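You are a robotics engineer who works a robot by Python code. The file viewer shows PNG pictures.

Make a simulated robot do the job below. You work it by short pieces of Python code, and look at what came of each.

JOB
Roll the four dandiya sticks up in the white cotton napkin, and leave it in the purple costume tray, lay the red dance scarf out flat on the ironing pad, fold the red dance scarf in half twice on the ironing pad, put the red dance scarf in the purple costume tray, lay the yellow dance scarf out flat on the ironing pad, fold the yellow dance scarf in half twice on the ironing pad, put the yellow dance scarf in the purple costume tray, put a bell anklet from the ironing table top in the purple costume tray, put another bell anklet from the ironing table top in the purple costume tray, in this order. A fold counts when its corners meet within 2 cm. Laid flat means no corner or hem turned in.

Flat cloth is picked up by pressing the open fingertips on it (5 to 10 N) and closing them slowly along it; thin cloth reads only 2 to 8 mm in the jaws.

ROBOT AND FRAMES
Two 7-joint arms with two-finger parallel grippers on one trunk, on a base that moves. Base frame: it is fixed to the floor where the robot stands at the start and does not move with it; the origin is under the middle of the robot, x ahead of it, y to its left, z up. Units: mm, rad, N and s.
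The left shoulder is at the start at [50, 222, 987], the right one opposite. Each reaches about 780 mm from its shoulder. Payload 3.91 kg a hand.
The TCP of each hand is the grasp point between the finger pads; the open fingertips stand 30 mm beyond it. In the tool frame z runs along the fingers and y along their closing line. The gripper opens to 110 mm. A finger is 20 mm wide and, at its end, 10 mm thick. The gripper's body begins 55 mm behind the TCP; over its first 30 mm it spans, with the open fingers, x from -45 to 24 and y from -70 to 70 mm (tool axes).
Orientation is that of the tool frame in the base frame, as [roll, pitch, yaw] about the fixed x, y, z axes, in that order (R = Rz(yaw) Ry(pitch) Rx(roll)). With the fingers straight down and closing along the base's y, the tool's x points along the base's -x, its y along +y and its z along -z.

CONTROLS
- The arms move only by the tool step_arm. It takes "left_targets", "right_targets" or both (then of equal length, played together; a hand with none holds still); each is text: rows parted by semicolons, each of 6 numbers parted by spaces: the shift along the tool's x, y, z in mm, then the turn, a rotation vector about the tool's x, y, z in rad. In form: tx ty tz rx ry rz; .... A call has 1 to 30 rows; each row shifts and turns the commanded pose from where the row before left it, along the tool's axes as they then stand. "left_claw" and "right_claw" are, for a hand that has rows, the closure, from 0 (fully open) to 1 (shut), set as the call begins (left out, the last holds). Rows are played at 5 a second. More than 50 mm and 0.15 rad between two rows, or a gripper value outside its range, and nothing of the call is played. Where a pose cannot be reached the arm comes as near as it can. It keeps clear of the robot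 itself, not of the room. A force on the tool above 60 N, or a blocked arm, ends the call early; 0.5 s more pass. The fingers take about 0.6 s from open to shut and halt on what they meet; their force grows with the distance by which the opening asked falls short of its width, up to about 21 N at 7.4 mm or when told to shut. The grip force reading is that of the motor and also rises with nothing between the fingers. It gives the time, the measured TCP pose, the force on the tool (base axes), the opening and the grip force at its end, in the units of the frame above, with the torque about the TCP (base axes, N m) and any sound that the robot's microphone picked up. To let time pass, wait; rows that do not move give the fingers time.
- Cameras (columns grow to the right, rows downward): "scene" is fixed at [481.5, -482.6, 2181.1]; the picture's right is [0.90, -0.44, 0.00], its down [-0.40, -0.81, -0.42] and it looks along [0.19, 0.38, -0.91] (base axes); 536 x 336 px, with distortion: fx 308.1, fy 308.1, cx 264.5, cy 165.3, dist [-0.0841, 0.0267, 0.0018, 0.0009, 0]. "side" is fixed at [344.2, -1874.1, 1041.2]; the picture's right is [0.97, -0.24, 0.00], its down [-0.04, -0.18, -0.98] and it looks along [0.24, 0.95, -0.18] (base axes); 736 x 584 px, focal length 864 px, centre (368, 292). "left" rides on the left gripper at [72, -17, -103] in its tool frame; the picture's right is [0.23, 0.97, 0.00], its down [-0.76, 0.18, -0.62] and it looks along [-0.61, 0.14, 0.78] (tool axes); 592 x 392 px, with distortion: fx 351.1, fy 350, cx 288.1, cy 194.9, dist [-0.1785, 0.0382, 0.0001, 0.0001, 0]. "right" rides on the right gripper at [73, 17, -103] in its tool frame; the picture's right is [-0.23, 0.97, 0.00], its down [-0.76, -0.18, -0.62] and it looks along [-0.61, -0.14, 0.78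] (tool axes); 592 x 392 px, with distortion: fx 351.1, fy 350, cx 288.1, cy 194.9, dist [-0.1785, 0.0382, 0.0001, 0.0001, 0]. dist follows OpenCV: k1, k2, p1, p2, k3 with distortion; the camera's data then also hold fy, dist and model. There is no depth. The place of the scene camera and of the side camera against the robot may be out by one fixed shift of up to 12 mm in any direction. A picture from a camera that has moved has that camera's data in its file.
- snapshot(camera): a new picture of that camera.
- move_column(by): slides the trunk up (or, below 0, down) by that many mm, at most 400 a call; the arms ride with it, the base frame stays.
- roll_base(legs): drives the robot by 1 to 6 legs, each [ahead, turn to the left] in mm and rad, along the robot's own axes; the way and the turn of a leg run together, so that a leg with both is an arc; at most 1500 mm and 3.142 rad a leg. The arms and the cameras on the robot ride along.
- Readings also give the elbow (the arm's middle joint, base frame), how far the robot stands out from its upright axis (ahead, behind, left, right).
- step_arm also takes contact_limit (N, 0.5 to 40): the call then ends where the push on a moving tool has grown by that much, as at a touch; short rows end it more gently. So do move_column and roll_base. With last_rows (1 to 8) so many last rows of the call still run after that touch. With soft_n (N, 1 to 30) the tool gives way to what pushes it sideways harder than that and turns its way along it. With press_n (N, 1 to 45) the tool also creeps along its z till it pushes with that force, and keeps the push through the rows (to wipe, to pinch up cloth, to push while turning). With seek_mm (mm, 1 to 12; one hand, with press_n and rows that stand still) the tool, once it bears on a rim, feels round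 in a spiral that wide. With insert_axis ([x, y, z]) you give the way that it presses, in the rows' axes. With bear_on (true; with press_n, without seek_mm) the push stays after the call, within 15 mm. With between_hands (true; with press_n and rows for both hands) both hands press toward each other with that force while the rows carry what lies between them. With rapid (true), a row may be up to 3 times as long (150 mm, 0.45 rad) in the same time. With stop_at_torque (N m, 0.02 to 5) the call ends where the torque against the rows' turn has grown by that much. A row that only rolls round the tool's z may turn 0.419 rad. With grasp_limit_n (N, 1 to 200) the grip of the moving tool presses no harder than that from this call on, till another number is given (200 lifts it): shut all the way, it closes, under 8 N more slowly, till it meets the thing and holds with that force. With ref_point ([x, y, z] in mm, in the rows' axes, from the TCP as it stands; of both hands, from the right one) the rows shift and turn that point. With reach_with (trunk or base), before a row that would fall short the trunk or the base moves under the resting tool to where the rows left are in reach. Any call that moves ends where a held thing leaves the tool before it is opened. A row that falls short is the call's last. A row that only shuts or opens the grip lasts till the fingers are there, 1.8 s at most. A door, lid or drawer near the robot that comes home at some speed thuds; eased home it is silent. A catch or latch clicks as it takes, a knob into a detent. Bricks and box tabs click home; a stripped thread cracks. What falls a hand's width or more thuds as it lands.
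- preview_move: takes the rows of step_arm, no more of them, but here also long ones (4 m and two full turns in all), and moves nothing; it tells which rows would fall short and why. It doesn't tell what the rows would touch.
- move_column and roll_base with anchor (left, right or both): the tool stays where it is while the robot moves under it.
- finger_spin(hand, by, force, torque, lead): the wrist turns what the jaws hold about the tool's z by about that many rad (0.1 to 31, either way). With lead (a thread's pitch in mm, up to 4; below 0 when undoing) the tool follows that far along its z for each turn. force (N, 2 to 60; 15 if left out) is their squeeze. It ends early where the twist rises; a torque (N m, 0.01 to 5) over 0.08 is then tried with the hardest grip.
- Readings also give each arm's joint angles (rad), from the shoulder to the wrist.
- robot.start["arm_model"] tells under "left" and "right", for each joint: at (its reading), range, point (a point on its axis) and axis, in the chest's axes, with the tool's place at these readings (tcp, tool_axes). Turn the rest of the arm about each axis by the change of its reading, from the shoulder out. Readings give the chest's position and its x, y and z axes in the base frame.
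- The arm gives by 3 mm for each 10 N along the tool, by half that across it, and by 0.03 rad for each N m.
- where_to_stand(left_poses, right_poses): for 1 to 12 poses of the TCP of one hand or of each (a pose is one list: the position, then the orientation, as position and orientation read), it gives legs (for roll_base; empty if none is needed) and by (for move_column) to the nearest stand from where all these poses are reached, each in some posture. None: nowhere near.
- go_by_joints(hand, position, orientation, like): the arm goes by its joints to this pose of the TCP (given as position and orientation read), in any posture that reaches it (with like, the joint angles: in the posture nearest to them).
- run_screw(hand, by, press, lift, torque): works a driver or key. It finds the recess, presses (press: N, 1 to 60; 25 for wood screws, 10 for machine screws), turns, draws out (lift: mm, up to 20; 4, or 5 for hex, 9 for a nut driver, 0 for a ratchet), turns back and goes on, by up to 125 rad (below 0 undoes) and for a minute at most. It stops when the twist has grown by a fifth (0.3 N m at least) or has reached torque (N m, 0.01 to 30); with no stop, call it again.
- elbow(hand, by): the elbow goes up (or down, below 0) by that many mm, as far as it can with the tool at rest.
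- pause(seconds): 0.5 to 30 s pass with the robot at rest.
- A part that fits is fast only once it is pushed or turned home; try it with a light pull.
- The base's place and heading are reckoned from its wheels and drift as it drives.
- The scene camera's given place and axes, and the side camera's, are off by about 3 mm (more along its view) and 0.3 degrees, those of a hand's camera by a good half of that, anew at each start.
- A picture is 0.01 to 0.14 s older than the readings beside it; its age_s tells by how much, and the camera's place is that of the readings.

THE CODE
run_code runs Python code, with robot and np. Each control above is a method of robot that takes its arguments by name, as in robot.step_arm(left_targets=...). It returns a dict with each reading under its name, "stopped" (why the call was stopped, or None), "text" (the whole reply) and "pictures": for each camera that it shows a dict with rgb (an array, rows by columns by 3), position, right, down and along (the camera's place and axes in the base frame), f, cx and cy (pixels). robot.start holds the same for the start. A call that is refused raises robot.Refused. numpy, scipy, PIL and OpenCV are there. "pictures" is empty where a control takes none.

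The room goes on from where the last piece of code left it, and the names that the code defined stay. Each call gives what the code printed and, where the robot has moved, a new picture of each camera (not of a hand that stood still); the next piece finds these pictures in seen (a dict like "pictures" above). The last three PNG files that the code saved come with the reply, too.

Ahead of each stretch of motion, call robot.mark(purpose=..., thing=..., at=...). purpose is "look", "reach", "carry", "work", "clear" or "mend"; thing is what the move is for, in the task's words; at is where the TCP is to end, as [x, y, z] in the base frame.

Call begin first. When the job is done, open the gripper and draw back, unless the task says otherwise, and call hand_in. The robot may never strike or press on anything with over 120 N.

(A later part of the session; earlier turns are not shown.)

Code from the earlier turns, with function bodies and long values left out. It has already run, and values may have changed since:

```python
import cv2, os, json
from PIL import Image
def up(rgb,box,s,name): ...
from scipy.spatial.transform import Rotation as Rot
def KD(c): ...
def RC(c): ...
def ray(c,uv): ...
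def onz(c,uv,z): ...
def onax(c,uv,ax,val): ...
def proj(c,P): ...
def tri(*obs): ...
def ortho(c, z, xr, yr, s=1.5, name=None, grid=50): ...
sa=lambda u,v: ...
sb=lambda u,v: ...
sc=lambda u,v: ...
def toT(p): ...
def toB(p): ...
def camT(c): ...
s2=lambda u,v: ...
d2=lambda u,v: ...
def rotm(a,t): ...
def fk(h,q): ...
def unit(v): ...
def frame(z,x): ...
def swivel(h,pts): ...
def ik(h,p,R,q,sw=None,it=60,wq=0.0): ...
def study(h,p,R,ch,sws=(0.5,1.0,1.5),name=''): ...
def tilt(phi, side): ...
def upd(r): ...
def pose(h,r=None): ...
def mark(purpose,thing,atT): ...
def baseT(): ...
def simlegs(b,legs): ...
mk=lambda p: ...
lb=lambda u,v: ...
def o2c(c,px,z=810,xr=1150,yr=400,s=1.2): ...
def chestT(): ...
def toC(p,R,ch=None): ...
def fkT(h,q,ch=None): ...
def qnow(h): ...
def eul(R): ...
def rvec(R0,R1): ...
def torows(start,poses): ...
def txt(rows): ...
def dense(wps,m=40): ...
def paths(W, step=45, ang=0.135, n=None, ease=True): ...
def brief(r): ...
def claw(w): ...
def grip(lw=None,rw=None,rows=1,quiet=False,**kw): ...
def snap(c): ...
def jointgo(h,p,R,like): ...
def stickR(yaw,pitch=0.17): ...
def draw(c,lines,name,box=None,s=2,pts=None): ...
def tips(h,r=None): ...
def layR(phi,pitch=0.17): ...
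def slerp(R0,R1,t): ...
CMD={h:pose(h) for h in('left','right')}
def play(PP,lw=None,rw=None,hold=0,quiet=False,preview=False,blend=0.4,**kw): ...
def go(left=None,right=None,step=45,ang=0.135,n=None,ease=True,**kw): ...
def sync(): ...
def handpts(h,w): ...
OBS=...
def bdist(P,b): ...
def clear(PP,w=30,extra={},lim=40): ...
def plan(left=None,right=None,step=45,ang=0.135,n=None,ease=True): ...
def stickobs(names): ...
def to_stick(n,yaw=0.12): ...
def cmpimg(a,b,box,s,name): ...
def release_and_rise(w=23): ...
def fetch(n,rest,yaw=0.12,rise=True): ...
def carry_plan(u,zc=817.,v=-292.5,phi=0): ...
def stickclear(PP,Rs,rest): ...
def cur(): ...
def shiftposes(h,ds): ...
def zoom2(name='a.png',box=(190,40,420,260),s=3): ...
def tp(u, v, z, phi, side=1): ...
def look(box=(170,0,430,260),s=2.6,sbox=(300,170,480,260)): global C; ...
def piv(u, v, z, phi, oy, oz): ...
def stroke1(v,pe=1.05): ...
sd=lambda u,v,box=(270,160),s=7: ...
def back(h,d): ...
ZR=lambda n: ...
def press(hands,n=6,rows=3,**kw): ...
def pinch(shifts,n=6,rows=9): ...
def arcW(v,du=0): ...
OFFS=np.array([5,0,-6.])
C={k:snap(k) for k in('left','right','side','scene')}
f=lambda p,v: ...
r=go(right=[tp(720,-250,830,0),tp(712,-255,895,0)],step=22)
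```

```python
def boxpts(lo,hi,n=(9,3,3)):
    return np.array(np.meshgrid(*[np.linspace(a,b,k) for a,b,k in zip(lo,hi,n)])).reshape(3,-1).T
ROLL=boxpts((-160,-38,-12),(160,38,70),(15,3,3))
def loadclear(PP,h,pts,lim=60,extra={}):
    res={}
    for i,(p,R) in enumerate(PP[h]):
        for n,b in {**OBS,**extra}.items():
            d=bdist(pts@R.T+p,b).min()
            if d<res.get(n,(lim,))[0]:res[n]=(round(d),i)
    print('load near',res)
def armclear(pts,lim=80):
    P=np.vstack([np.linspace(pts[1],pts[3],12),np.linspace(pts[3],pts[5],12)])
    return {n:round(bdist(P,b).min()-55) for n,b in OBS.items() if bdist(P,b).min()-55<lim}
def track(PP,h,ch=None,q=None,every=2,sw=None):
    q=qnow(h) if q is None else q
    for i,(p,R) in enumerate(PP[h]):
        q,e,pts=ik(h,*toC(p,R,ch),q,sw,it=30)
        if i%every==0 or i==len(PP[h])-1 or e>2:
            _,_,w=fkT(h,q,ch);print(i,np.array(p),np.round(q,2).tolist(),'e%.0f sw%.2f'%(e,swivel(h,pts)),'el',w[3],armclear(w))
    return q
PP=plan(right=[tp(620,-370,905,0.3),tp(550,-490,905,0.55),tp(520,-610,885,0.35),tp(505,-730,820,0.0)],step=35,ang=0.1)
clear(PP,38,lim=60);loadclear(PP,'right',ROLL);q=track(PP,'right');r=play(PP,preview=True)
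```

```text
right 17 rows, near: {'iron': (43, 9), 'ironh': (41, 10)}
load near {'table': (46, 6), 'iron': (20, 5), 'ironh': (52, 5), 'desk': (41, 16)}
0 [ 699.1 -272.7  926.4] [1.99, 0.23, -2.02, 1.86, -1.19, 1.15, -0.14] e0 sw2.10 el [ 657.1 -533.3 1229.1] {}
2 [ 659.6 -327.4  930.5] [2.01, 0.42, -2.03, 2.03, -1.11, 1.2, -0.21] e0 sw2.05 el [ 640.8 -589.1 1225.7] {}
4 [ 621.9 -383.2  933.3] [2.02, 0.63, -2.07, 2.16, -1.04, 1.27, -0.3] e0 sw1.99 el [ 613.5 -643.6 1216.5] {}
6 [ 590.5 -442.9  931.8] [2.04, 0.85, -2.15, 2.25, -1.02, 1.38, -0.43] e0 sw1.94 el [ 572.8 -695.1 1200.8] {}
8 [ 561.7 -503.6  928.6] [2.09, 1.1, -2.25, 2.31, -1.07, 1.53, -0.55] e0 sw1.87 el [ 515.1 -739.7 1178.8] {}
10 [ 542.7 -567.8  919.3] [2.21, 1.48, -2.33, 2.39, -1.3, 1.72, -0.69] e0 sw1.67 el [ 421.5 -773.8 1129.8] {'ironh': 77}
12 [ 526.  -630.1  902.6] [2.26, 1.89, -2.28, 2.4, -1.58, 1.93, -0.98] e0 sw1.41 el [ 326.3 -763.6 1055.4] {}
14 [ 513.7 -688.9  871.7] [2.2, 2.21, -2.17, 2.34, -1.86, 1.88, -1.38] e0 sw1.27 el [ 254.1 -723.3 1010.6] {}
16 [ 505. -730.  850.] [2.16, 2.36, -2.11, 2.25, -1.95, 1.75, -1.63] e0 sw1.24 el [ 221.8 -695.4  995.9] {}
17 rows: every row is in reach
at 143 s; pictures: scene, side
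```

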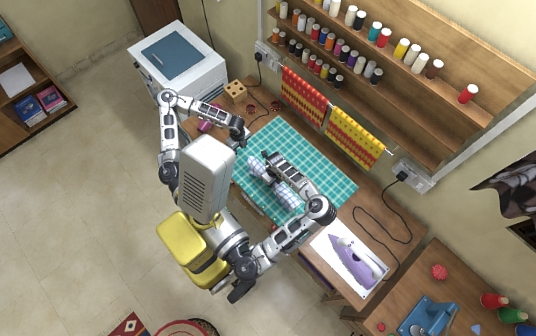

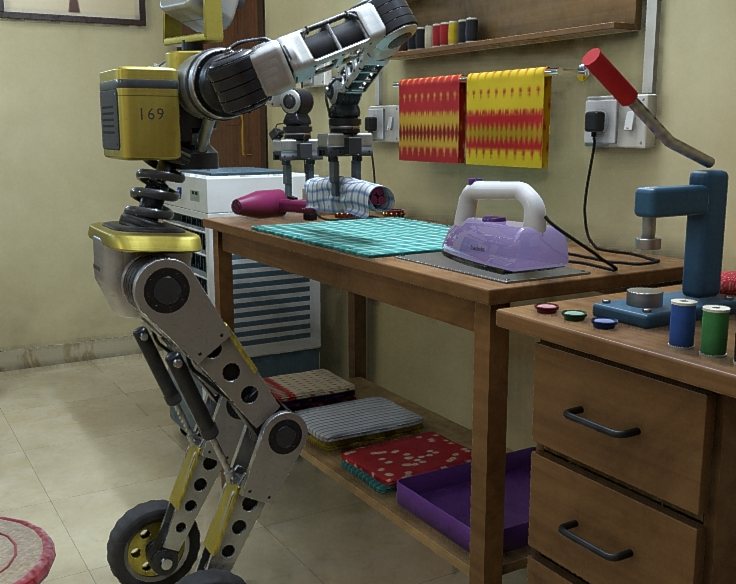

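```python
OBS['tray']=((668,-797,300),(1040,-523,352));OBS['pile']=((660,-490,300),(940,290,365))
def vp(u,v,z,yaw,lean=0.0,roll=0.0):  # fingertip point; yaw of tool x from +u; lean>0: fingers point forward(+u); roll>0: fingers point to +v
    R=Rot.from_euler('x',roll).as_matrix()@Rot.from_euler('y',-lean).as_matrix()@frame([0,0,-1],[np.cos(yaw),np.sin(yaw),0])
    return (np.array([u,v,z],float)-R[:,2]*30,R)
c,Rc=chestT();chl=(c-[0,0,355],Rc)
p4=PP['right'][-1];s=(p4[0]-[0,0,355],p4[1])
P2=paths({'right':[s,vp(600,-690,435,0.6),vp(720,-650,420,0.0),vp(850,-630,400,0),vp(850,-585,315,0)]},40,0.12)
clear(P2,38,lim=70);loadclear(P2,'right',ROLL)
q2=track(P2,'right',chl,q)
# left arm anchored while the trunk sinks
ql=qnow('left')
for dz in(60,120,180,240,300,355):
    ch=(c-[0,0,dz],Rc);ql,e,pts=ik('left',*toC(*CMD['left'],ch),ql);w=fkT('left',ql,ch)[2];print(dz,np.round(ql,2).tolist(),round(e),w[3],armclear(w))
```

```text
right 20 rows, near: {'table': (12, 4), 'legR': (51, 5), 'tray': (-23, 18), 'shelf': (15, 19), 'pile': (43, 19)}
load near {'desk': (45, 0), 'tray': (-24, 17), 'shelf': (-11, 18), 'pile': (57, 19)}
0 [ 512.5 -726.8  492.6] [2.19, 2.34, -2.15, 2.25, -1.96, 1.75, -1.53] e0 sw1.24 el [ 228.6 -699.1  638.5] {'table': 40}
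2 [ 535.7 -717.1  485.3] [2.28, 2.28, -2.26, 2.23, -1.99, 1.75, -1.22] e0 sw1.22 el [ 250.4 -709.8  632.2] {'table': 23, 'legR': 74}
4 [ 558.9 -707.3  478. ] [2.38, 2.23, -2.39, 2.2, -2.01, 1.74, -0.91] e0 sw1.21 el [ 273.4 -719.2  627.3] {'table': 11, 'legR': 69}
6 [ 582.1 -697.5  470.6] [2.49, 2.18, -2.53, 2.16, -2.03, 1.73, -0.62] e0 sw1.20 el [ 297.4 -727.   623.5] {'table': 7, 'legR': 68}
7 [ 593.8 -692.6  467. ] [2.49, 2.09, -2.57, 2.14, -2.0, 1.66, -0.44] e11 sw1.28 el [ 309.3 -739.4  640.3] {'table': 4, 'legR': 68}
8 [ 610.9 -686.4  463.6] [2.3, 1.85, -2.57, 2.11, -1.88, 1.43, -0.2] e1 sw1.55 el [ 337.3 -765.6  700. ] {'table': 8, 'legR': 71}
10 [ 658.4 -670.5  457.7] [2.14, 1.5, -2.57, 1.99, -1.72, 1.17, 0.17] e0 sw1.85 el [ 415.6 -774.7  764. ] {'table': -14, 'iron': 79, 'legR': 63}
12 [ 705.8 -654.7  451.8] [2.03, 1.24, -2.55, 1.85, -1.57, 1.02, 0.45] e0 sw2.03 el [ 483.1 -758.3  793.5] {'table': -46, 'iron': 45, 'ironh': 67, 'legR': 55}
14 [ 774.1 -641.7  441.7] [1.87, 0.99, -2.46, 1.58, -1.38, 0.94, 0.44] e0 sw2.16 el [ 552.3 -723.3  797.4] {'table': -72, 'iron': 6, 'ironh': 30, 'legR': 55}
16 [ 850.  -629.4  428.8] [1.68, 0.75, -2.33, 1.19, -1.19, 0.98, 0.26] e0 sw2.21 el [ 610.2 -675.2  772.7] {'table': -87, 'iron': -10, 'ironh': 11}
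18 [ 850.  -592.4  359. ] [1.51, 0.62, -2.33, 1.08, -1.18, 0.86, 0.32] e0 sw2.27 el [ 632.4 -644.4  731.3] {'table': -66, 'iron': 16, 'ironh': 35}
19 [ 850. -585.  345.] [1.47, 0.59, -2.32, 1.05, -1.18, 0.84, 0.32] e0 sw2.28 el [ 636.  -637.   721.6] {'table': -60, 'iron': 25, 'ironh': 40}
60 [2.13, 1.05, -2.07, 2.13, 1.8, -1.43, -0.56] 0 [ 546.2  212.5 1135.1] {}
120 [2.25, 1.04, -2.0, 2.07, 1.93, -1.56, -0.59] 0 [ 539.   209.9 1094.3] {}
180 [2.34, 1.0, -1.93, 1.97, 2.05, -1.69, -0.62] 0 [ 535.3  202.7 1055. ] {}
240 [2.42, 0.93, -1.88, 1.83, 2.15, -1.82, -0.65] 0 [ 534.1  190.7 1017.4] {}
300 [2.49, 0.85, -1.83, 1.66, 2.22, -1.95, -0.69] 0 [534.5 173.3 981.5] {}
355 [2.65, 0.72, -1.97, 1.46, 2.31, -2.01, -0.81] 0 [520.2 146.5 964.7] {}
at 143 s; pictures: none, as the robot has not moved
```

```python
qq=np.array([1.83,0.09,-2.13,1.72,-1.36,1.02,-0.09]);qq,e,_=ik('right',*toC(*pose('right')),qq);print('tracker check',np.round(qq,2).tolist(),qnow('right').round(2).tolist())
def simcarry(sw,Wa,Wb,dz=355,every=3):
    q,e,pts=ik('right',*toC(*CMD['right']),qnow('right'),sw);print('start',np.round(q,2).tolist(),round(e),fkT('right',q)[2][3])
    A=plan(right=Wa,step=35,ang=0.1);clear(A,38,lim=50);loadclear(A,'right',ROLL,50);q=track(A,'right',q=q,every=every)
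    c,Rc=chestT();chl=(c-[0,0,dz],Rc);p4=A['right'][-1]
    B=paths({'right':[(p4[0]-[0,0,dz],p4[1])]+Wb},40,0.12);clear(B,38,lim=50);loadclear(B,'right',ROLL,50);track(B,'right',chl,q,every=every)
    return A
Wa=[tp(630,-350,895,0.15),tp(555,-470,855,0.4),tp(525,-600,820,0.3),tp(505,-680,770,0.0)]
Wb=[vp(600,-670,412,0.6),vp(720,-650,412,0.0),vp(850,-630,400,0),vp(850,-585,315,0)]
A=simcarry(1.35,Wa,Wb)
```

```text
tracker check [1.99, 0.16, -2.01, 1.8, -1.22, 1.15, -0.12] [1.99, 0.16, -2.02, 1.8, -1.22, 1.14, -0.12]
start [1.39, 0.24, -1.39, 1.8, -1.71, 1.75, -0.06] 0 [ 675.1 -537.1 1067.9]
right 16 rows, near: {'table': (39, 9), 'iron': (18, 10), 'ironh': (49, 10)}
load near {'table': (9, 6), 'iron': (10, 5)}
0 [ 698. -272.  925.] [1.38, 0.3, -1.38, 1.88, -1.68, 1.76, -0.04] e0 sw1.34 el [ 670.5 -554.2 1064.7] {'ironh': 39}
3 [ 634.  -350.9  924.3] [1.31, 0.59, -1.32, 2.19, -1.53, 1.78, 0.0] e0 sw1.33 el [ 634.4 -632.3 1054.6] {'ironh': 34}
6 [ 586.1 -435.6  894.7] [1.18, 0.93, -1.32, 2.33, -1.46, 1.75, -0.19] e0 sw1.39 el [ 561.4 -709.7 1047.3] {'ironh': 63}
9 [ 552.4 -526.7  867.8] [1.06, 1.34, -1.34, 2.41, -1.54, 1.66, -0.53] e0 sw1.57 el [ 458.5 -764.8 1077.4] {'ironh': 64}
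12 [ 527.4 -618.   837.7] [0.95, 1.74, -1.43, 2.4, -1.71, 1.37, -0.92] e0 sw1.86 el [ 356.3 -773.9 1136.1] {'ironh': 70}
15 [ 505. -680.  800.] [0.88, 1.98, -1.65, 2.34, -1.92, 0.88, -1.13] e0 sw2.18 el [ 301.3 -756.4 1179.7] {}
right 20 rows, near: {'table': (47, 4), 'tray': (-23, 18), 'shelf': (15, 19), 'pile': (43, 19)}
load near {'tray': (-24, 17), 'pile': (40, 5), 'shelf': (-11, 18)}
0 [ 512.5 -679.2  444.8] [0.89, 1.96, -1.64, 2.33, -1.91, 0.9, -1.04] e0 sw2.15 el [ 305.6 -758.8  819.6] {'table': 67}
3 [ 547.3 -675.5  443.7] [0.95, 1.85, -1.6, 2.27, -1.87, 0.99, -0.66] e0 sw2.04 el [ 328.3 -768.1  797.3] {'table': 46}
6 [ 582.1 -671.9  442.6] [0.99, 1.74, -1.56, 2.19, -1.84, 1.06, -0.29] e0 sw1.95 el [ 354.3 -773.9  777.7] {'table': 29}
9 [ 634.4 -664.3  442. ] [1.04, 1.57, -1.52, 2.06, -1.81, 1.16, 0.08] e0 sw1.84 el [ 396.9 -775.8  752.2] {'table': 8, 'legR': 75}
12 [ 705.4 -652.4  442. ] [1.1, 1.35, -1.46, 1.84, -1.77, 1.26, 0.42] e0 sw1.72 el [ 456.4 -765.6  724.2] {'table': -8, 'legR': 58}
15 [ 812.6 -635.8  433.5] [1.17, 1.0, -1.43, 1.39, -1.75, 1.34, 0.38] e0 sw1.59 el [ 546.  -721.   694.1] {'table': -16, 'iron': 74, 'legR': 57}
18 [ 850.  -592.4  359. ] [1.09, 0.73, -1.47, 1.08, -1.79, 1.21, 0.35] e0 sw1.58 el [ 591.7 -666.5  654.2] {'table': 7}
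19 [ 850. -585.  345.] [1.07, 0.7, -1.47, 1.05, -1.8, 1.19, 0.36] e0 sw1.58 el [ 594.6 -659.1  647.2] {'table': 12}
at 143 s; pictures: none, as the robot has not moved
```

```python
OBS['table']=((605,-890,768),(1110,355,808));OBS['apron']=((622,-860,714),(650,335,770))
Wa=[tp(615,-340,890,0.1),tp(545,-460,850,0.35),tp(520,-580,800,0.2),tp(505,-640,755,0.0)]
Wb=[vp(590,-630,402,0.6),vp(700,-625,402,0.0),vp(850,-625,398,0)]
for sw in(1.1,):
    A=simcarry(sw,Wa,Wb,dz=353,every=2)
```

```text
start [1.2, 0.19, -1.19, 1.8, -1.87, 1.94, -0.1] 0 [ 664.6 -522.  1016.9]
right 15 rows, near: {'table': (43, 10), 'iron': (29, 10)}
load near {'table': (15, 6), 'iron': (24, 5)}
0 [ 695.5 -269.8  924.1] [1.18, 0.24, -1.18, 1.89, -1.84, 1.96, -0.07] e0 sw1.09 el [ 659.7 -536.4 1010.9] {'iron': 60, 'ironh': 20}
2 [ 645.  -315.5  921.3] [1.1, 0.39, -1.13, 2.14, -1.75, 2.0, 0.04] e0 sw1.07 el [ 640.  -579.4  995.5] {'iron': 41, 'ironh': 0}
4 [ 604.  -366.8  910.5] [1.0, 0.58, -1.08, 2.32, -1.66, 1.99, 0.04] e0 sw1.08 el [ 606.7 -631.   985. ] {'iron': 40, 'ironh': 27}
6 [ 573.8 -424.5  890.5] [0.88, 0.83, -1.02, 2.4, -1.59, 1.94, -0.1] e0 sw1.16 el [ 552.3 -690.3  987.8] {'iron': 76, 'ironh': 61}
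8 [ 549.5 -483.8  868.5] [0.73, 1.13, -0.98, 2.46, -1.62, 1.82, -0.33] e0 sw1.33 el [ 484.2 -742.  1017.5] {}
10 [ 534.4 -545.4  843.5] [0.57, 1.48, -0.98, 2.5, -1.74, 1.53, -0.59] e0 sw1.64 el [ 412.7 -773.4 1085.1] {'ironh': 75}
12 [ 517.9 -603.1  812.3] [0.43, 1.78, -1.11, 2.47, -1.91, 1.1, -0.77] e0 sw2.05 el [ 369.4 -772.4 1159.4] {}
14 [ 505. -640.  785.] [0.37, 1.89, -1.29, 2.42, -2.12, 0.77, -0.78] e0 sw2.33 el [ 357.5 -765.6 1189.1] {}
right 18 rows, near: {'tray': (46, 16)}
load near {'pile': (2, 6), 'tray': (6, 16)}
0 [ 511.7 -639.2  432. ] [0.39, 1.87, -1.28, 2.41, -2.1, 0.8, -0.71] e0 sw2.29 el [ 358.6 -767.   830.7] {}
2 [ 532.5 -636.8  432. ] [0.43, 1.81, -1.24, 2.37, -2.04, 0.87, -0.5] e0 sw2.19 el [ 363.5 -770.8  813.8] {'apron': 73}
4 [ 553.3 -634.3  432. ] [0.47, 1.75, -1.2, 2.33, -2.0, 0.95, -0.29] e0 sw2.09 el [ 370.6 -773.8  796.6] {'apron': 59}
6 [ 574.  -631.9  432. ] [0.51, 1.68, -1.17, 2.28, -1.96, 1.02, -0.07] e0 sw2.00 el [ 379.5 -775.6  779.5] {'table': 78, 'apron': 47}
8 [ 600.  -629.5  432. ] [0.54, 1.6, -1.13, 2.22, -1.93, 1.1, 0.14] e0 sw1.89 el [ 392.3 -776.1  758.7] {'table': 70, 'apron': 34}
10 [ 643.5 -627.6  432. ] [0.6, 1.46, -1.07, 2.09, -1.9, 1.22, 0.33] e0 sw1.74 el [ 416.6 -772.4  726.3] {'table': 62, 'apron': 20}
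12 [ 686.9 -625.6  432. ] [0.67, 1.32, -1.03, 1.94, -1.89, 1.33, 0.51] e0 sw1.61 el [ 444.5 -763.   697.3] {'table': 60, 'legR': 77, 'apron': 14}
14 [ 755.2 -625.   430.5] [0.78, 1.1, -1.01, 1.68, -1.92, 1.44, 0.47] e0 sw1.44 el [ 493.4 -738.3  664.2] {'table': 66, 'legR': 66, 'apron': 15}
16 [ 834.2 -625.   428.4] [0.94, 0.85, -1.02, 1.29, -1.97, 1.5, 0.31] e0 sw1.30 el [ 555.7 -694.9  647.5] {'table': 70, 'legR': 77, 'apron': 18}
17 [ 850. -625.  428.] [0.97, 0.8, -1.03, 1.19, -1.98, 1.5, 0.27] e0 sw1.27 el [ 568.9 -683.8  647.2] {'table': 66, 'apron': 17}
at 143 s; pictures: none, as the robot has not moved
```

```python
OBS['ironh']=((712,-860,800),(762,-605,985))
r=upd(robot.elbow(hand='right',by=-195));brief(r)
A=plan(right=Wa,step=35,ang=0.1);clear(A,38,lim=50);loadclear(A,'right',ROLL,50);q=track(A,'right');r=play(A,preview=True)
```

```text
t=144.4 stop=None
 l p[714.9 -19.5 909.1] z[0.01, 0.0, -1.0] x[0.0, 1.0, 0.0] F[ 0.8 -0.4  0.3] w43.8 g0.2 q[2.01, 1.04, -2.14, 2.14, 1.65, -1.29, -0.52] el[ 557.7  210.3 1176. ]
 r p[ 712.3 -254.9  925. ] z[-0.0, -0.0, -1.0] x[0.0, 1.0, -0.0] F[-1.4  0.9 -2.8] w37.8 g20.8 q[1.27, 0.21, -1.26, 1.8, -1.81, 1.87, -0.08] el[ 669.3 -528.9 1036. ]
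 chest z 1116 
right 15 rows, near: {'table': (43, 10), 'iron': (29, 10)}
load near {'table': (15, 6), 'iron': (24, 5)}
0 [ 695.5 -269.8  924.1] [1.25, 0.26, -1.25, 1.89, -1.78, 1.88, -0.05] e0 sw1.19 el [ 664.8 -543.8 1030.5] {'iron': 77, 'ironh': 35}
2 [ 645.  -315.5  921.3] [1.19, 0.42, -1.21, 2.14, -1.7, 1.91, 0.05] e0 sw1.17 el [ 645.8 -588.4 1017.8] {'iron': 63, 'ironh': 21}
4 [ 604.  -366.8  910.5] [1.1, 0.62, -1.18, 2.32, -1.62, 1.9, 0.05] e0 sw1.18 el [ 612.6 -640.3 1008.4] {'iron': 60, 'ironh': 47}
6 [ 573.8 -424.5  890.5] [0.99, 0.87, -1.14, 2.4, -1.56, 1.85, -0.1] e0 sw1.25 el [ 558.  -697.9 1010.1] {}
8 [ 549.5 -483.8  868.5] [0.87, 1.16, -1.13, 2.46, -1.6, 1.75, -0.32] e0 sw1.40 el [ 489.4 -746.  1035. ] {}
10 [ 534.4 -545.4  843.5] [0.74, 1.49, -1.15, 2.5, -1.74, 1.51, -0.59] e0 sw1.66 el [ 414.7 -773.7 1089.6] {}
12 [ 517.9 -603.1  812.3] [0.62, 1.76, -1.28, 2.47, -1.91, 1.14, -0.78] e0 sw2.01 el [ 362.3 -773.1 1150.6] {}
14 [ 505. -640.  785.] [0.55, 1.88, -1.43, 2.42, -2.11, 0.82, -0.82] e0 sw2.27 el [ 344.6 -766.3 1179.1] {}
15 rows: every row is in reach
at 144 s; pictures: scene, side
```

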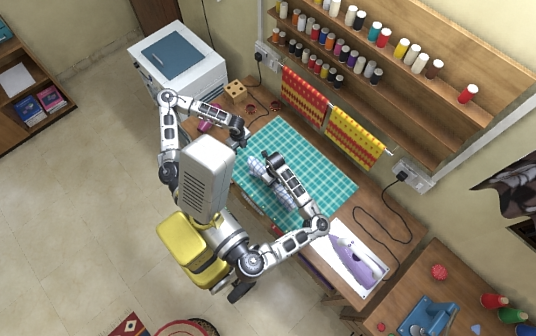

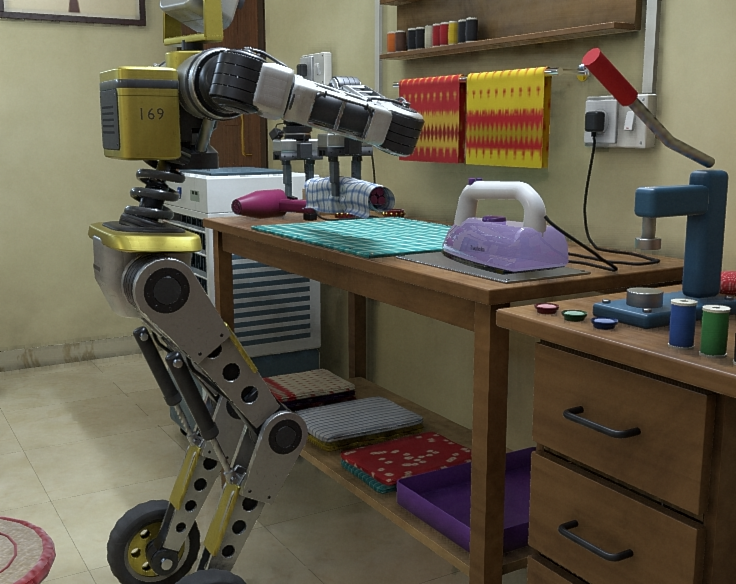

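```python
r=play(A)
```

```text
t=148.1 stop=None
 l p[714.9 -19.5 909.1] z[0.01, 0.0, -1.0] x[0.0, 1.0, 0.0] F[ 0.3 -0.5 -0.2] w43.8 g0.0 q[2.0, 1.04, -2.15, 2.14, 1.64, -1.29, -0.52] el[ 557.7  210.3 1177. ]
 r p[ 504.2 -640.1  785.6] z[0.0, -0.0, -1.0] x[-0.0, 1.0, -0.0] F[-0.2  1.1 -2.6] w37.8 g21.0 q[0.82, 1.88, -1.66, 2.42, -2.12, 0.89, -0.87] el[ 326.8 -766.4 1165. ]
 chest z 1117 right joints allow a turn about the tool's z of: [4.014, -2.269]
at 148 s; pictures: scene, right, side
```

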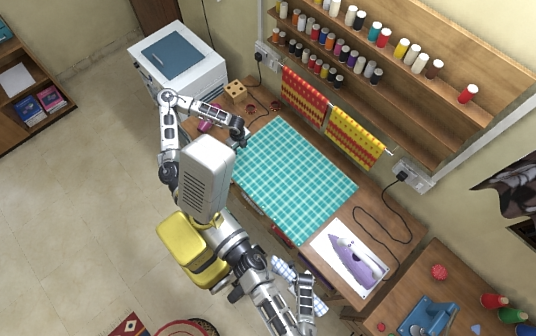

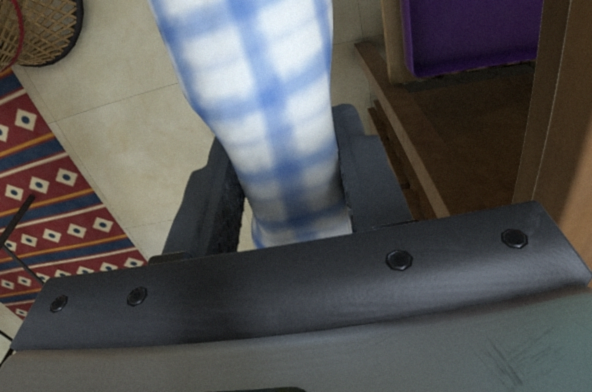

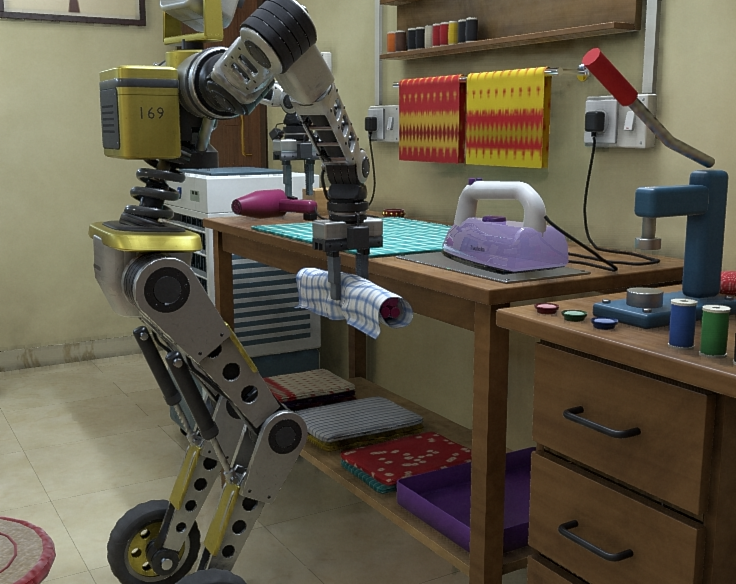

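```python
def column(by,anchor=None):
    a={h:pose(h) for h in CMD}
    r=upd(robot.move_column(by=by,**({'anchor':anchor} if anchor else {})));brief(r);sync();return r
r=column(-250,'left')
print(r['stands out'],r['trunk travel left (down, up)'])
```

```text
t=152.6 stop=None
 l p[715.2 -19.8 910.1] z[0.01, 0.0, -1.0] x[0.0, 1.0, 0.0] F[ 0.8 -1.3  0.7] w43.8 g0.0 q[2.43, 0.92, -1.86, 1.81, 2.15, -1.84, -0.65] el[ 535.4  187.7 1011. ]
 r p[ 504.6 -640.2  536.2] z[0.0, -0.0, -1.0] x[-0.0, 1.0, -0.0] F[ 0.2 -0.4 -2.4] w37.8 g21.2 q[0.86, 1.88, -1.69, 2.42, -2.11, 0.9, -0.88] el[ 322.9 -765.2  913. ]
 chest z 867 
[420.0, 290.0, 520.0, 570.0] [-108.0, 374.0]
at 153 s; pictures: scene, right, side
```

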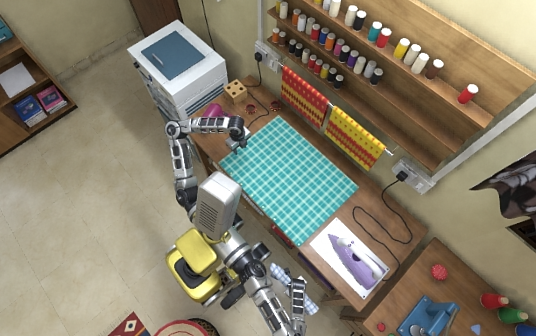

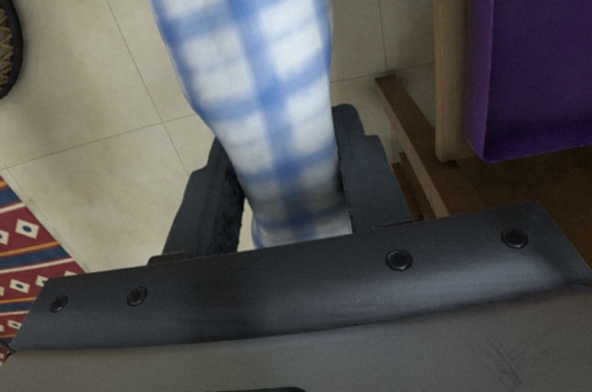

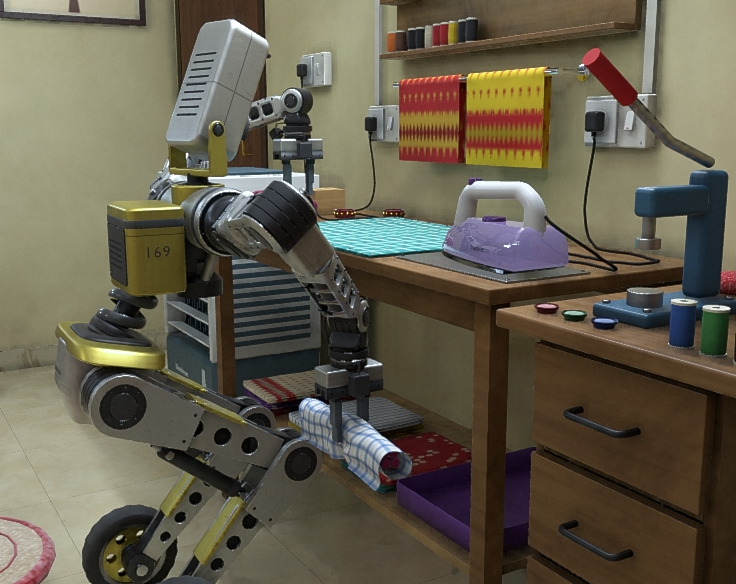

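```python
C=cur();Rg=C['right']
print('knee front now',onax(C['side'],(322,462),1,-405)+OFFS,'before',onax(C['side'],(307,433),1,-405)+OFFS)
print('knee centre',onax(C['side'],(300,464),1,-420)+OFFS,onax(C['side'],(286,436),1,-420)+OFFS)
print('hip',onax(C['side'],(123,408),1,-440)+OFFS,onax(C['side'],(167,291),1,-440)+OFFS)
for z in(335,345,355): print(z,'tray FR rim',onz(Rg,(483,160),z),onz(Rg,(490,5),z),onz(Rg,(590,143),z))
print('shelf edge',onz(Rg,(436,100),296),onz(Rg,(434,10),296))
up(Rg['rgb'],(380,0,592,220),5,'a.png')
```

```text
knee front now [ 572.9 -405.   366.3] before [ 539.7 -405.   434.7]
knee centre [ 515.8 -420.   378.8] [ 486.2 -420.   443. ]
hip [ 167.5 -440.   559.8] [ 254.4 -440.   758.2]
335 tray FR rim [ 684.7 -806.7  335. ] [ 679.9 -643.6  335. ] [ 820.2 -810.6  335. ]
345 tray FR rim [ 679.3 -798.9  345. ] [ 674.7 -641.1  345. ] [ 810.4 -802.6  345. ]
355 tray FR rim [ 674.  -791.1  355. ] [ 669.5 -638.6  355. ] [ 800.6 -794.7  355. ]
shelf edge [ 643.7 -745.   296. ] [ 643.6 -650.2  296. ]
at 153 s; pictures: a.png
```

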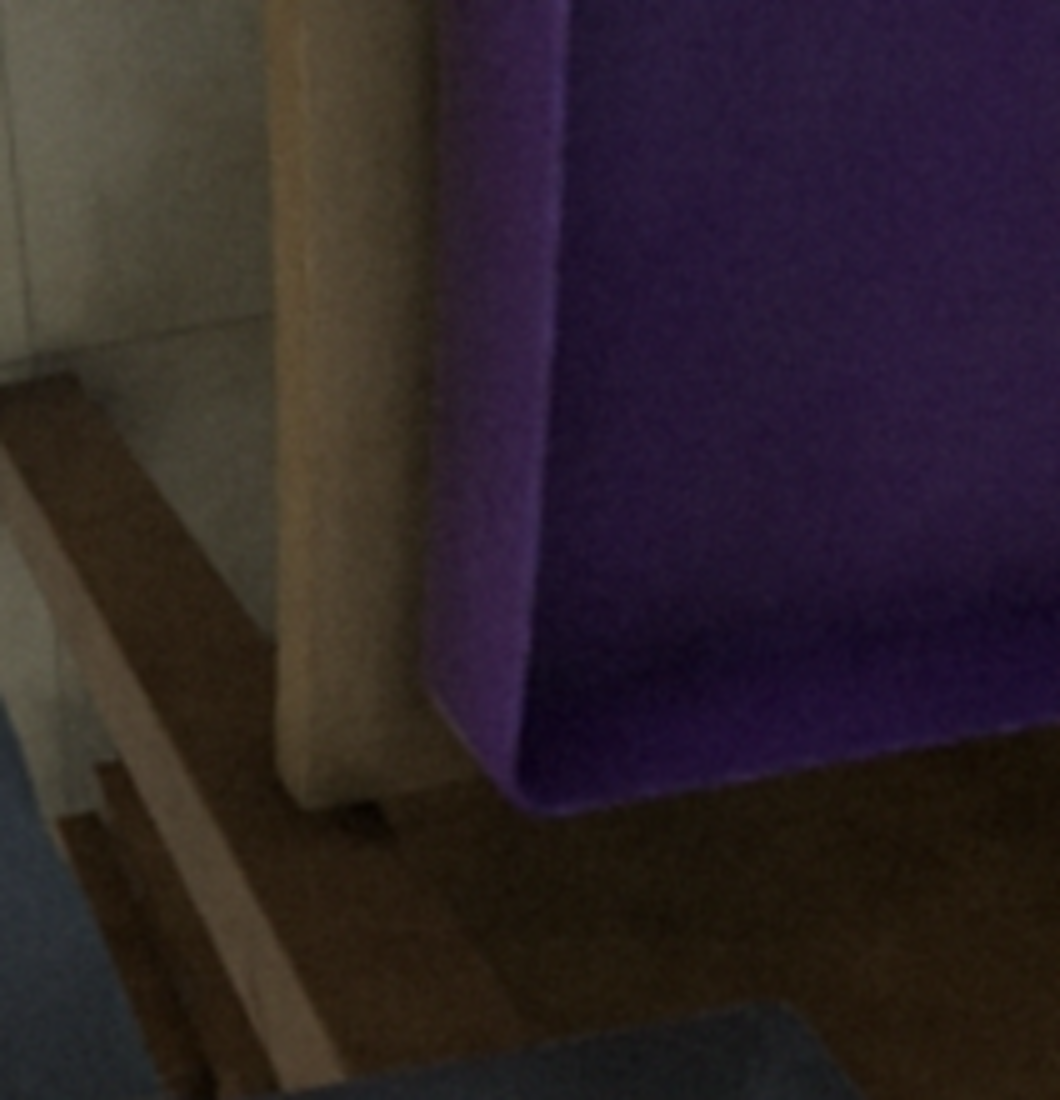

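```python
print('bottom corner',onz(Rg,(465,137),297),onz(Rg,(468,5),297))
r=column(-100,'left');print(r['stands out'],r['trunk travel left (down, up)'])
Wb=[vp(590,-635,408,0.6),vp(700,-625,406,0.0),vp(856,-625,398,0)]
B=plan(right=Wb,step=40,ang=0.12);clear(B,38,lim=50);loadclear(B,'right',ROLL,50);q=track(B,'right')
```

```text
bottom corner [ 679.  -798.3  297. ] [ 677.1 -650.1  297. ]
t=154.8 stop=None
 l p[715.6 -19.6 910. ] z[0.0, -0.0, -1.0] x[-0.0, 1.0, -0.0] F[-0.  -1.1 -0.1] w43.8 g0.1 q[2.62, 0.74, -1.93, 1.48, 2.3, -2.01, -0.78] el[524.3 150.3 965. ]
 r p[ 504.8 -639.9  436.7] z[0.0, -0.0, -1.0] x[0.0, 1.0, 0.0] F[-0.9 -0.5  0.3] w36.4 g19.1 q[0.86, 1.88, -1.69, 2.42, -2.1, 0.9, -0.88] el[ 324.  -765.6  814.1]
 chest z 768 
[420.0, 290.0, 480.0, 570.0] [-8.0, 474.0]
right 18 rows, near: {'apron': (46, 6), 'tray': (46, 17)}
load near {'pile': (7, 6), 'tray': (6, 17)}
0 [ 511.7 -639.5  436.8] [0.87, 1.86, -1.68, 2.41, -2.09, 0.92, -0.81] e0 sw2.14 el [ 327.5 -767.3  809. ] {}
2 [ 532.7 -638.3  437.1] [0.92, 1.8, -1.66, 2.37, -2.04, 0.97, -0.57] e0 sw2.06 el [ 339.8 -771.   796.2] {'apron': 70}
4 [ 553.7 -637.1  437.4] [0.96, 1.74, -1.64, 2.32, -2.0, 1.02, -0.34] e0 sw2.00 el [ 353.7 -773.8  784.5] {'apron': 55}
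6 [ 574.7 -635.9  437.8] [0.99, 1.68, -1.62, 2.27, -1.96, 1.07, -0.1] e0 sw1.94 el [ 368.6 -775.5  774. ] {'table': 77, 'apron': 43}
8 [ 601.9 -633.9  437.8] [1.02, 1.6, -1.59, 2.2, -1.92, 1.11, 0.13] e0 sw1.88 el [ 389.2 -776.   761.5] {'table': 65, 'apron': 29}
10 [ 645.7 -629.9  437. ] [1.06, 1.47, -1.55, 2.08, -1.87, 1.17, 0.35] e0 sw1.80 el [ 423.7 -772.8  743.6] {'table': 51, 'apron': 11}
12 [ 689.5 -626.   436.2] [1.09, 1.34, -1.52, 1.93, -1.83, 1.23, 0.55] e0 sw1.73 el [ 458.  -764.7  728.4] {'table': 41, 'legR': 72, 'apron': -2}
14 [ 760.5 -625.   432.9] [1.14, 1.14, -1.49, 1.65, -1.78, 1.28, 0.51] e0 sw1.66 el [ 511.5 -742.4  709.5] {'table': 31, 'iron': 76, 'legR': 57, 'apron': -14}
16 [ 840.1 -625.   428.8] [1.19, 0.88, -1.47, 1.24, -1.74, 1.32, 0.34] e0 sw1.59 el [ 571.9 -699.9  694.7] {'table': 25, 'iron': 68, 'legR': 69, 'apron': -22}
17 [ 856. -625.  428.] [1.2, 0.83, -1.46, 1.14, -1.73, 1.32, 0.3] e0 sw1.58 el [ 584.4 -688.1  692.5] {'table': 23, 'iron': 66, 'legR': 77, 'apron': -24}
at 155 s; pictures: scene, right, side
```

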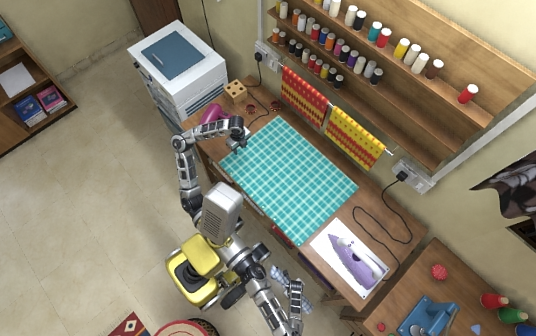

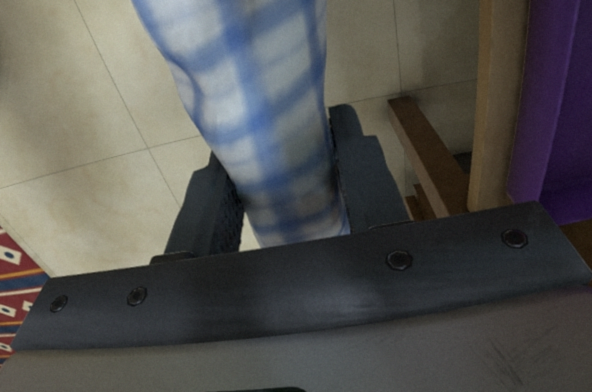

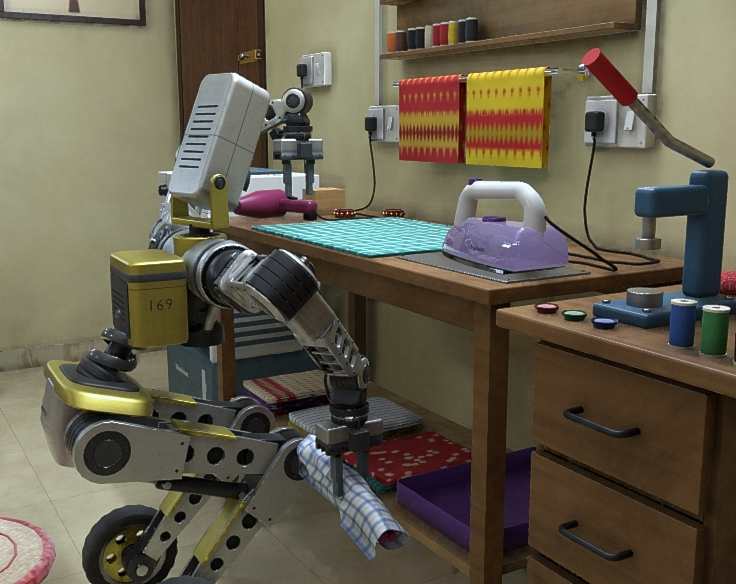

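```python
Cp=C;C=cur()
cmpimg(Cp['side']['rgb'][-100-184:-100],C['side']['rgb'][-184:],(270,0,430,184),4,'b.png') if False else None
a=Cp['side']['rgb'][370:520,275:435];b=C['side']['rgb'][415:565,275:435]
Image.fromarray(cv2.resize(np.hstack([a,b]),None,fx=4.3,fy=4.3,interpolation=cv2.INTER_CUBIC)).save('a.png')
for z in (535,436):
    print(proj(C['side'],np.array([[505,-776,z-14],[505,-640,z-14],[505,-490,z-14]])-OFFS))
cmpimg(Cp['right']['rgb'],C['right']['rgb'],(110,0,400,260),2.3,'b.png')
```

```text
[[390.3 454.2]
 [349.  429.4]
 [310.1 406.1]]
[[390.1 511.7]
 [349.2 482.9]
 [310.8 455.7]]
at 155 s; pictures: a.png, b.png
```

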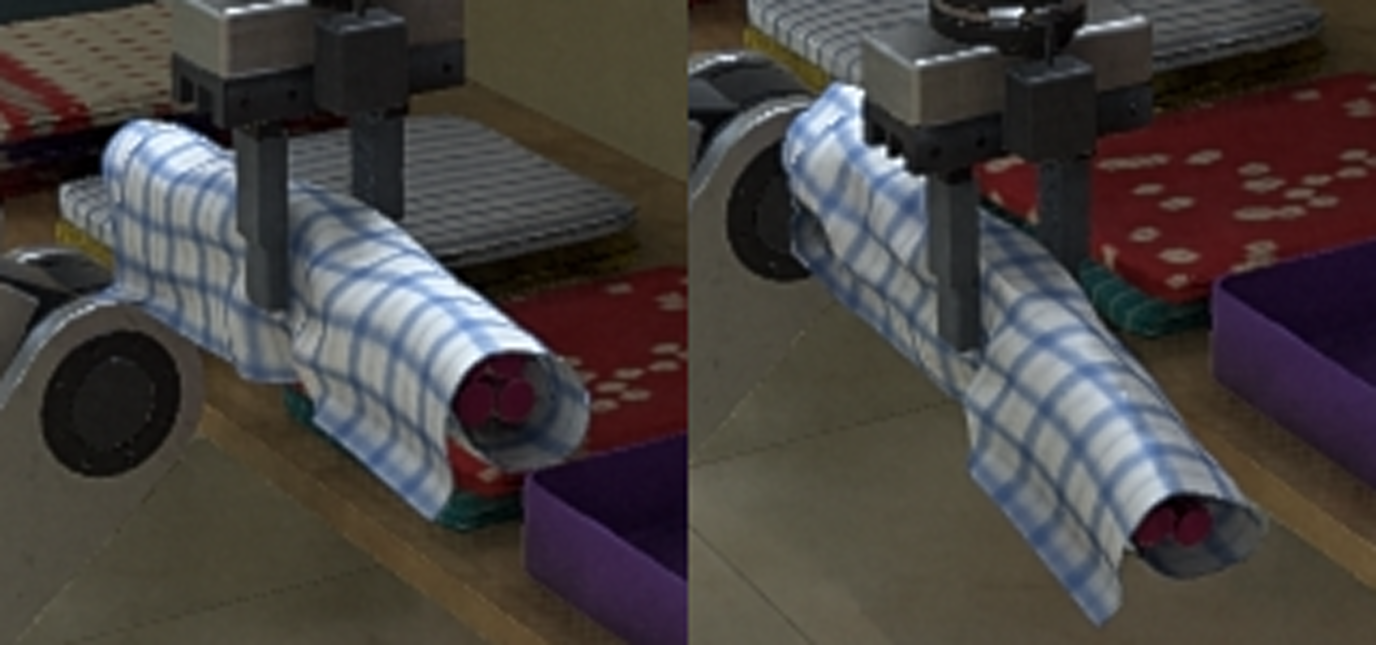

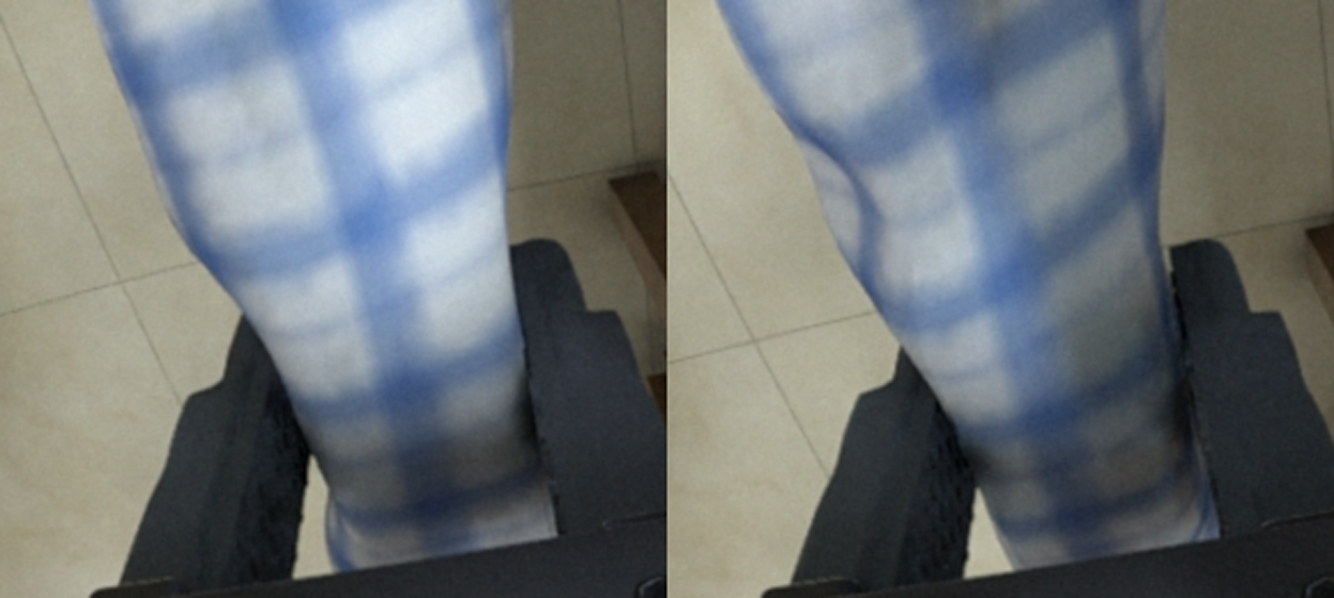

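```python
r=upd(robot.pause(seconds=0.5));print(toT(r['right_force']),np.round(toT(r['right_moment']),2).tolist(),r['right_width'],r['right_grip_force'])
C={k:snap(k) for k in('right','side','scene')}
up(C['scene']['rgb'],(215,240,335,336),10,'a.png')
up(C['side']['rgb'],(240,400,430,584),6,'b.png')
```

```text
[-1.1 -0.3 -0.3] [0.11, -0.15, 0.06] 36.4 19.6
at 156 s; pictures: scene, side, a.png, b.png
```

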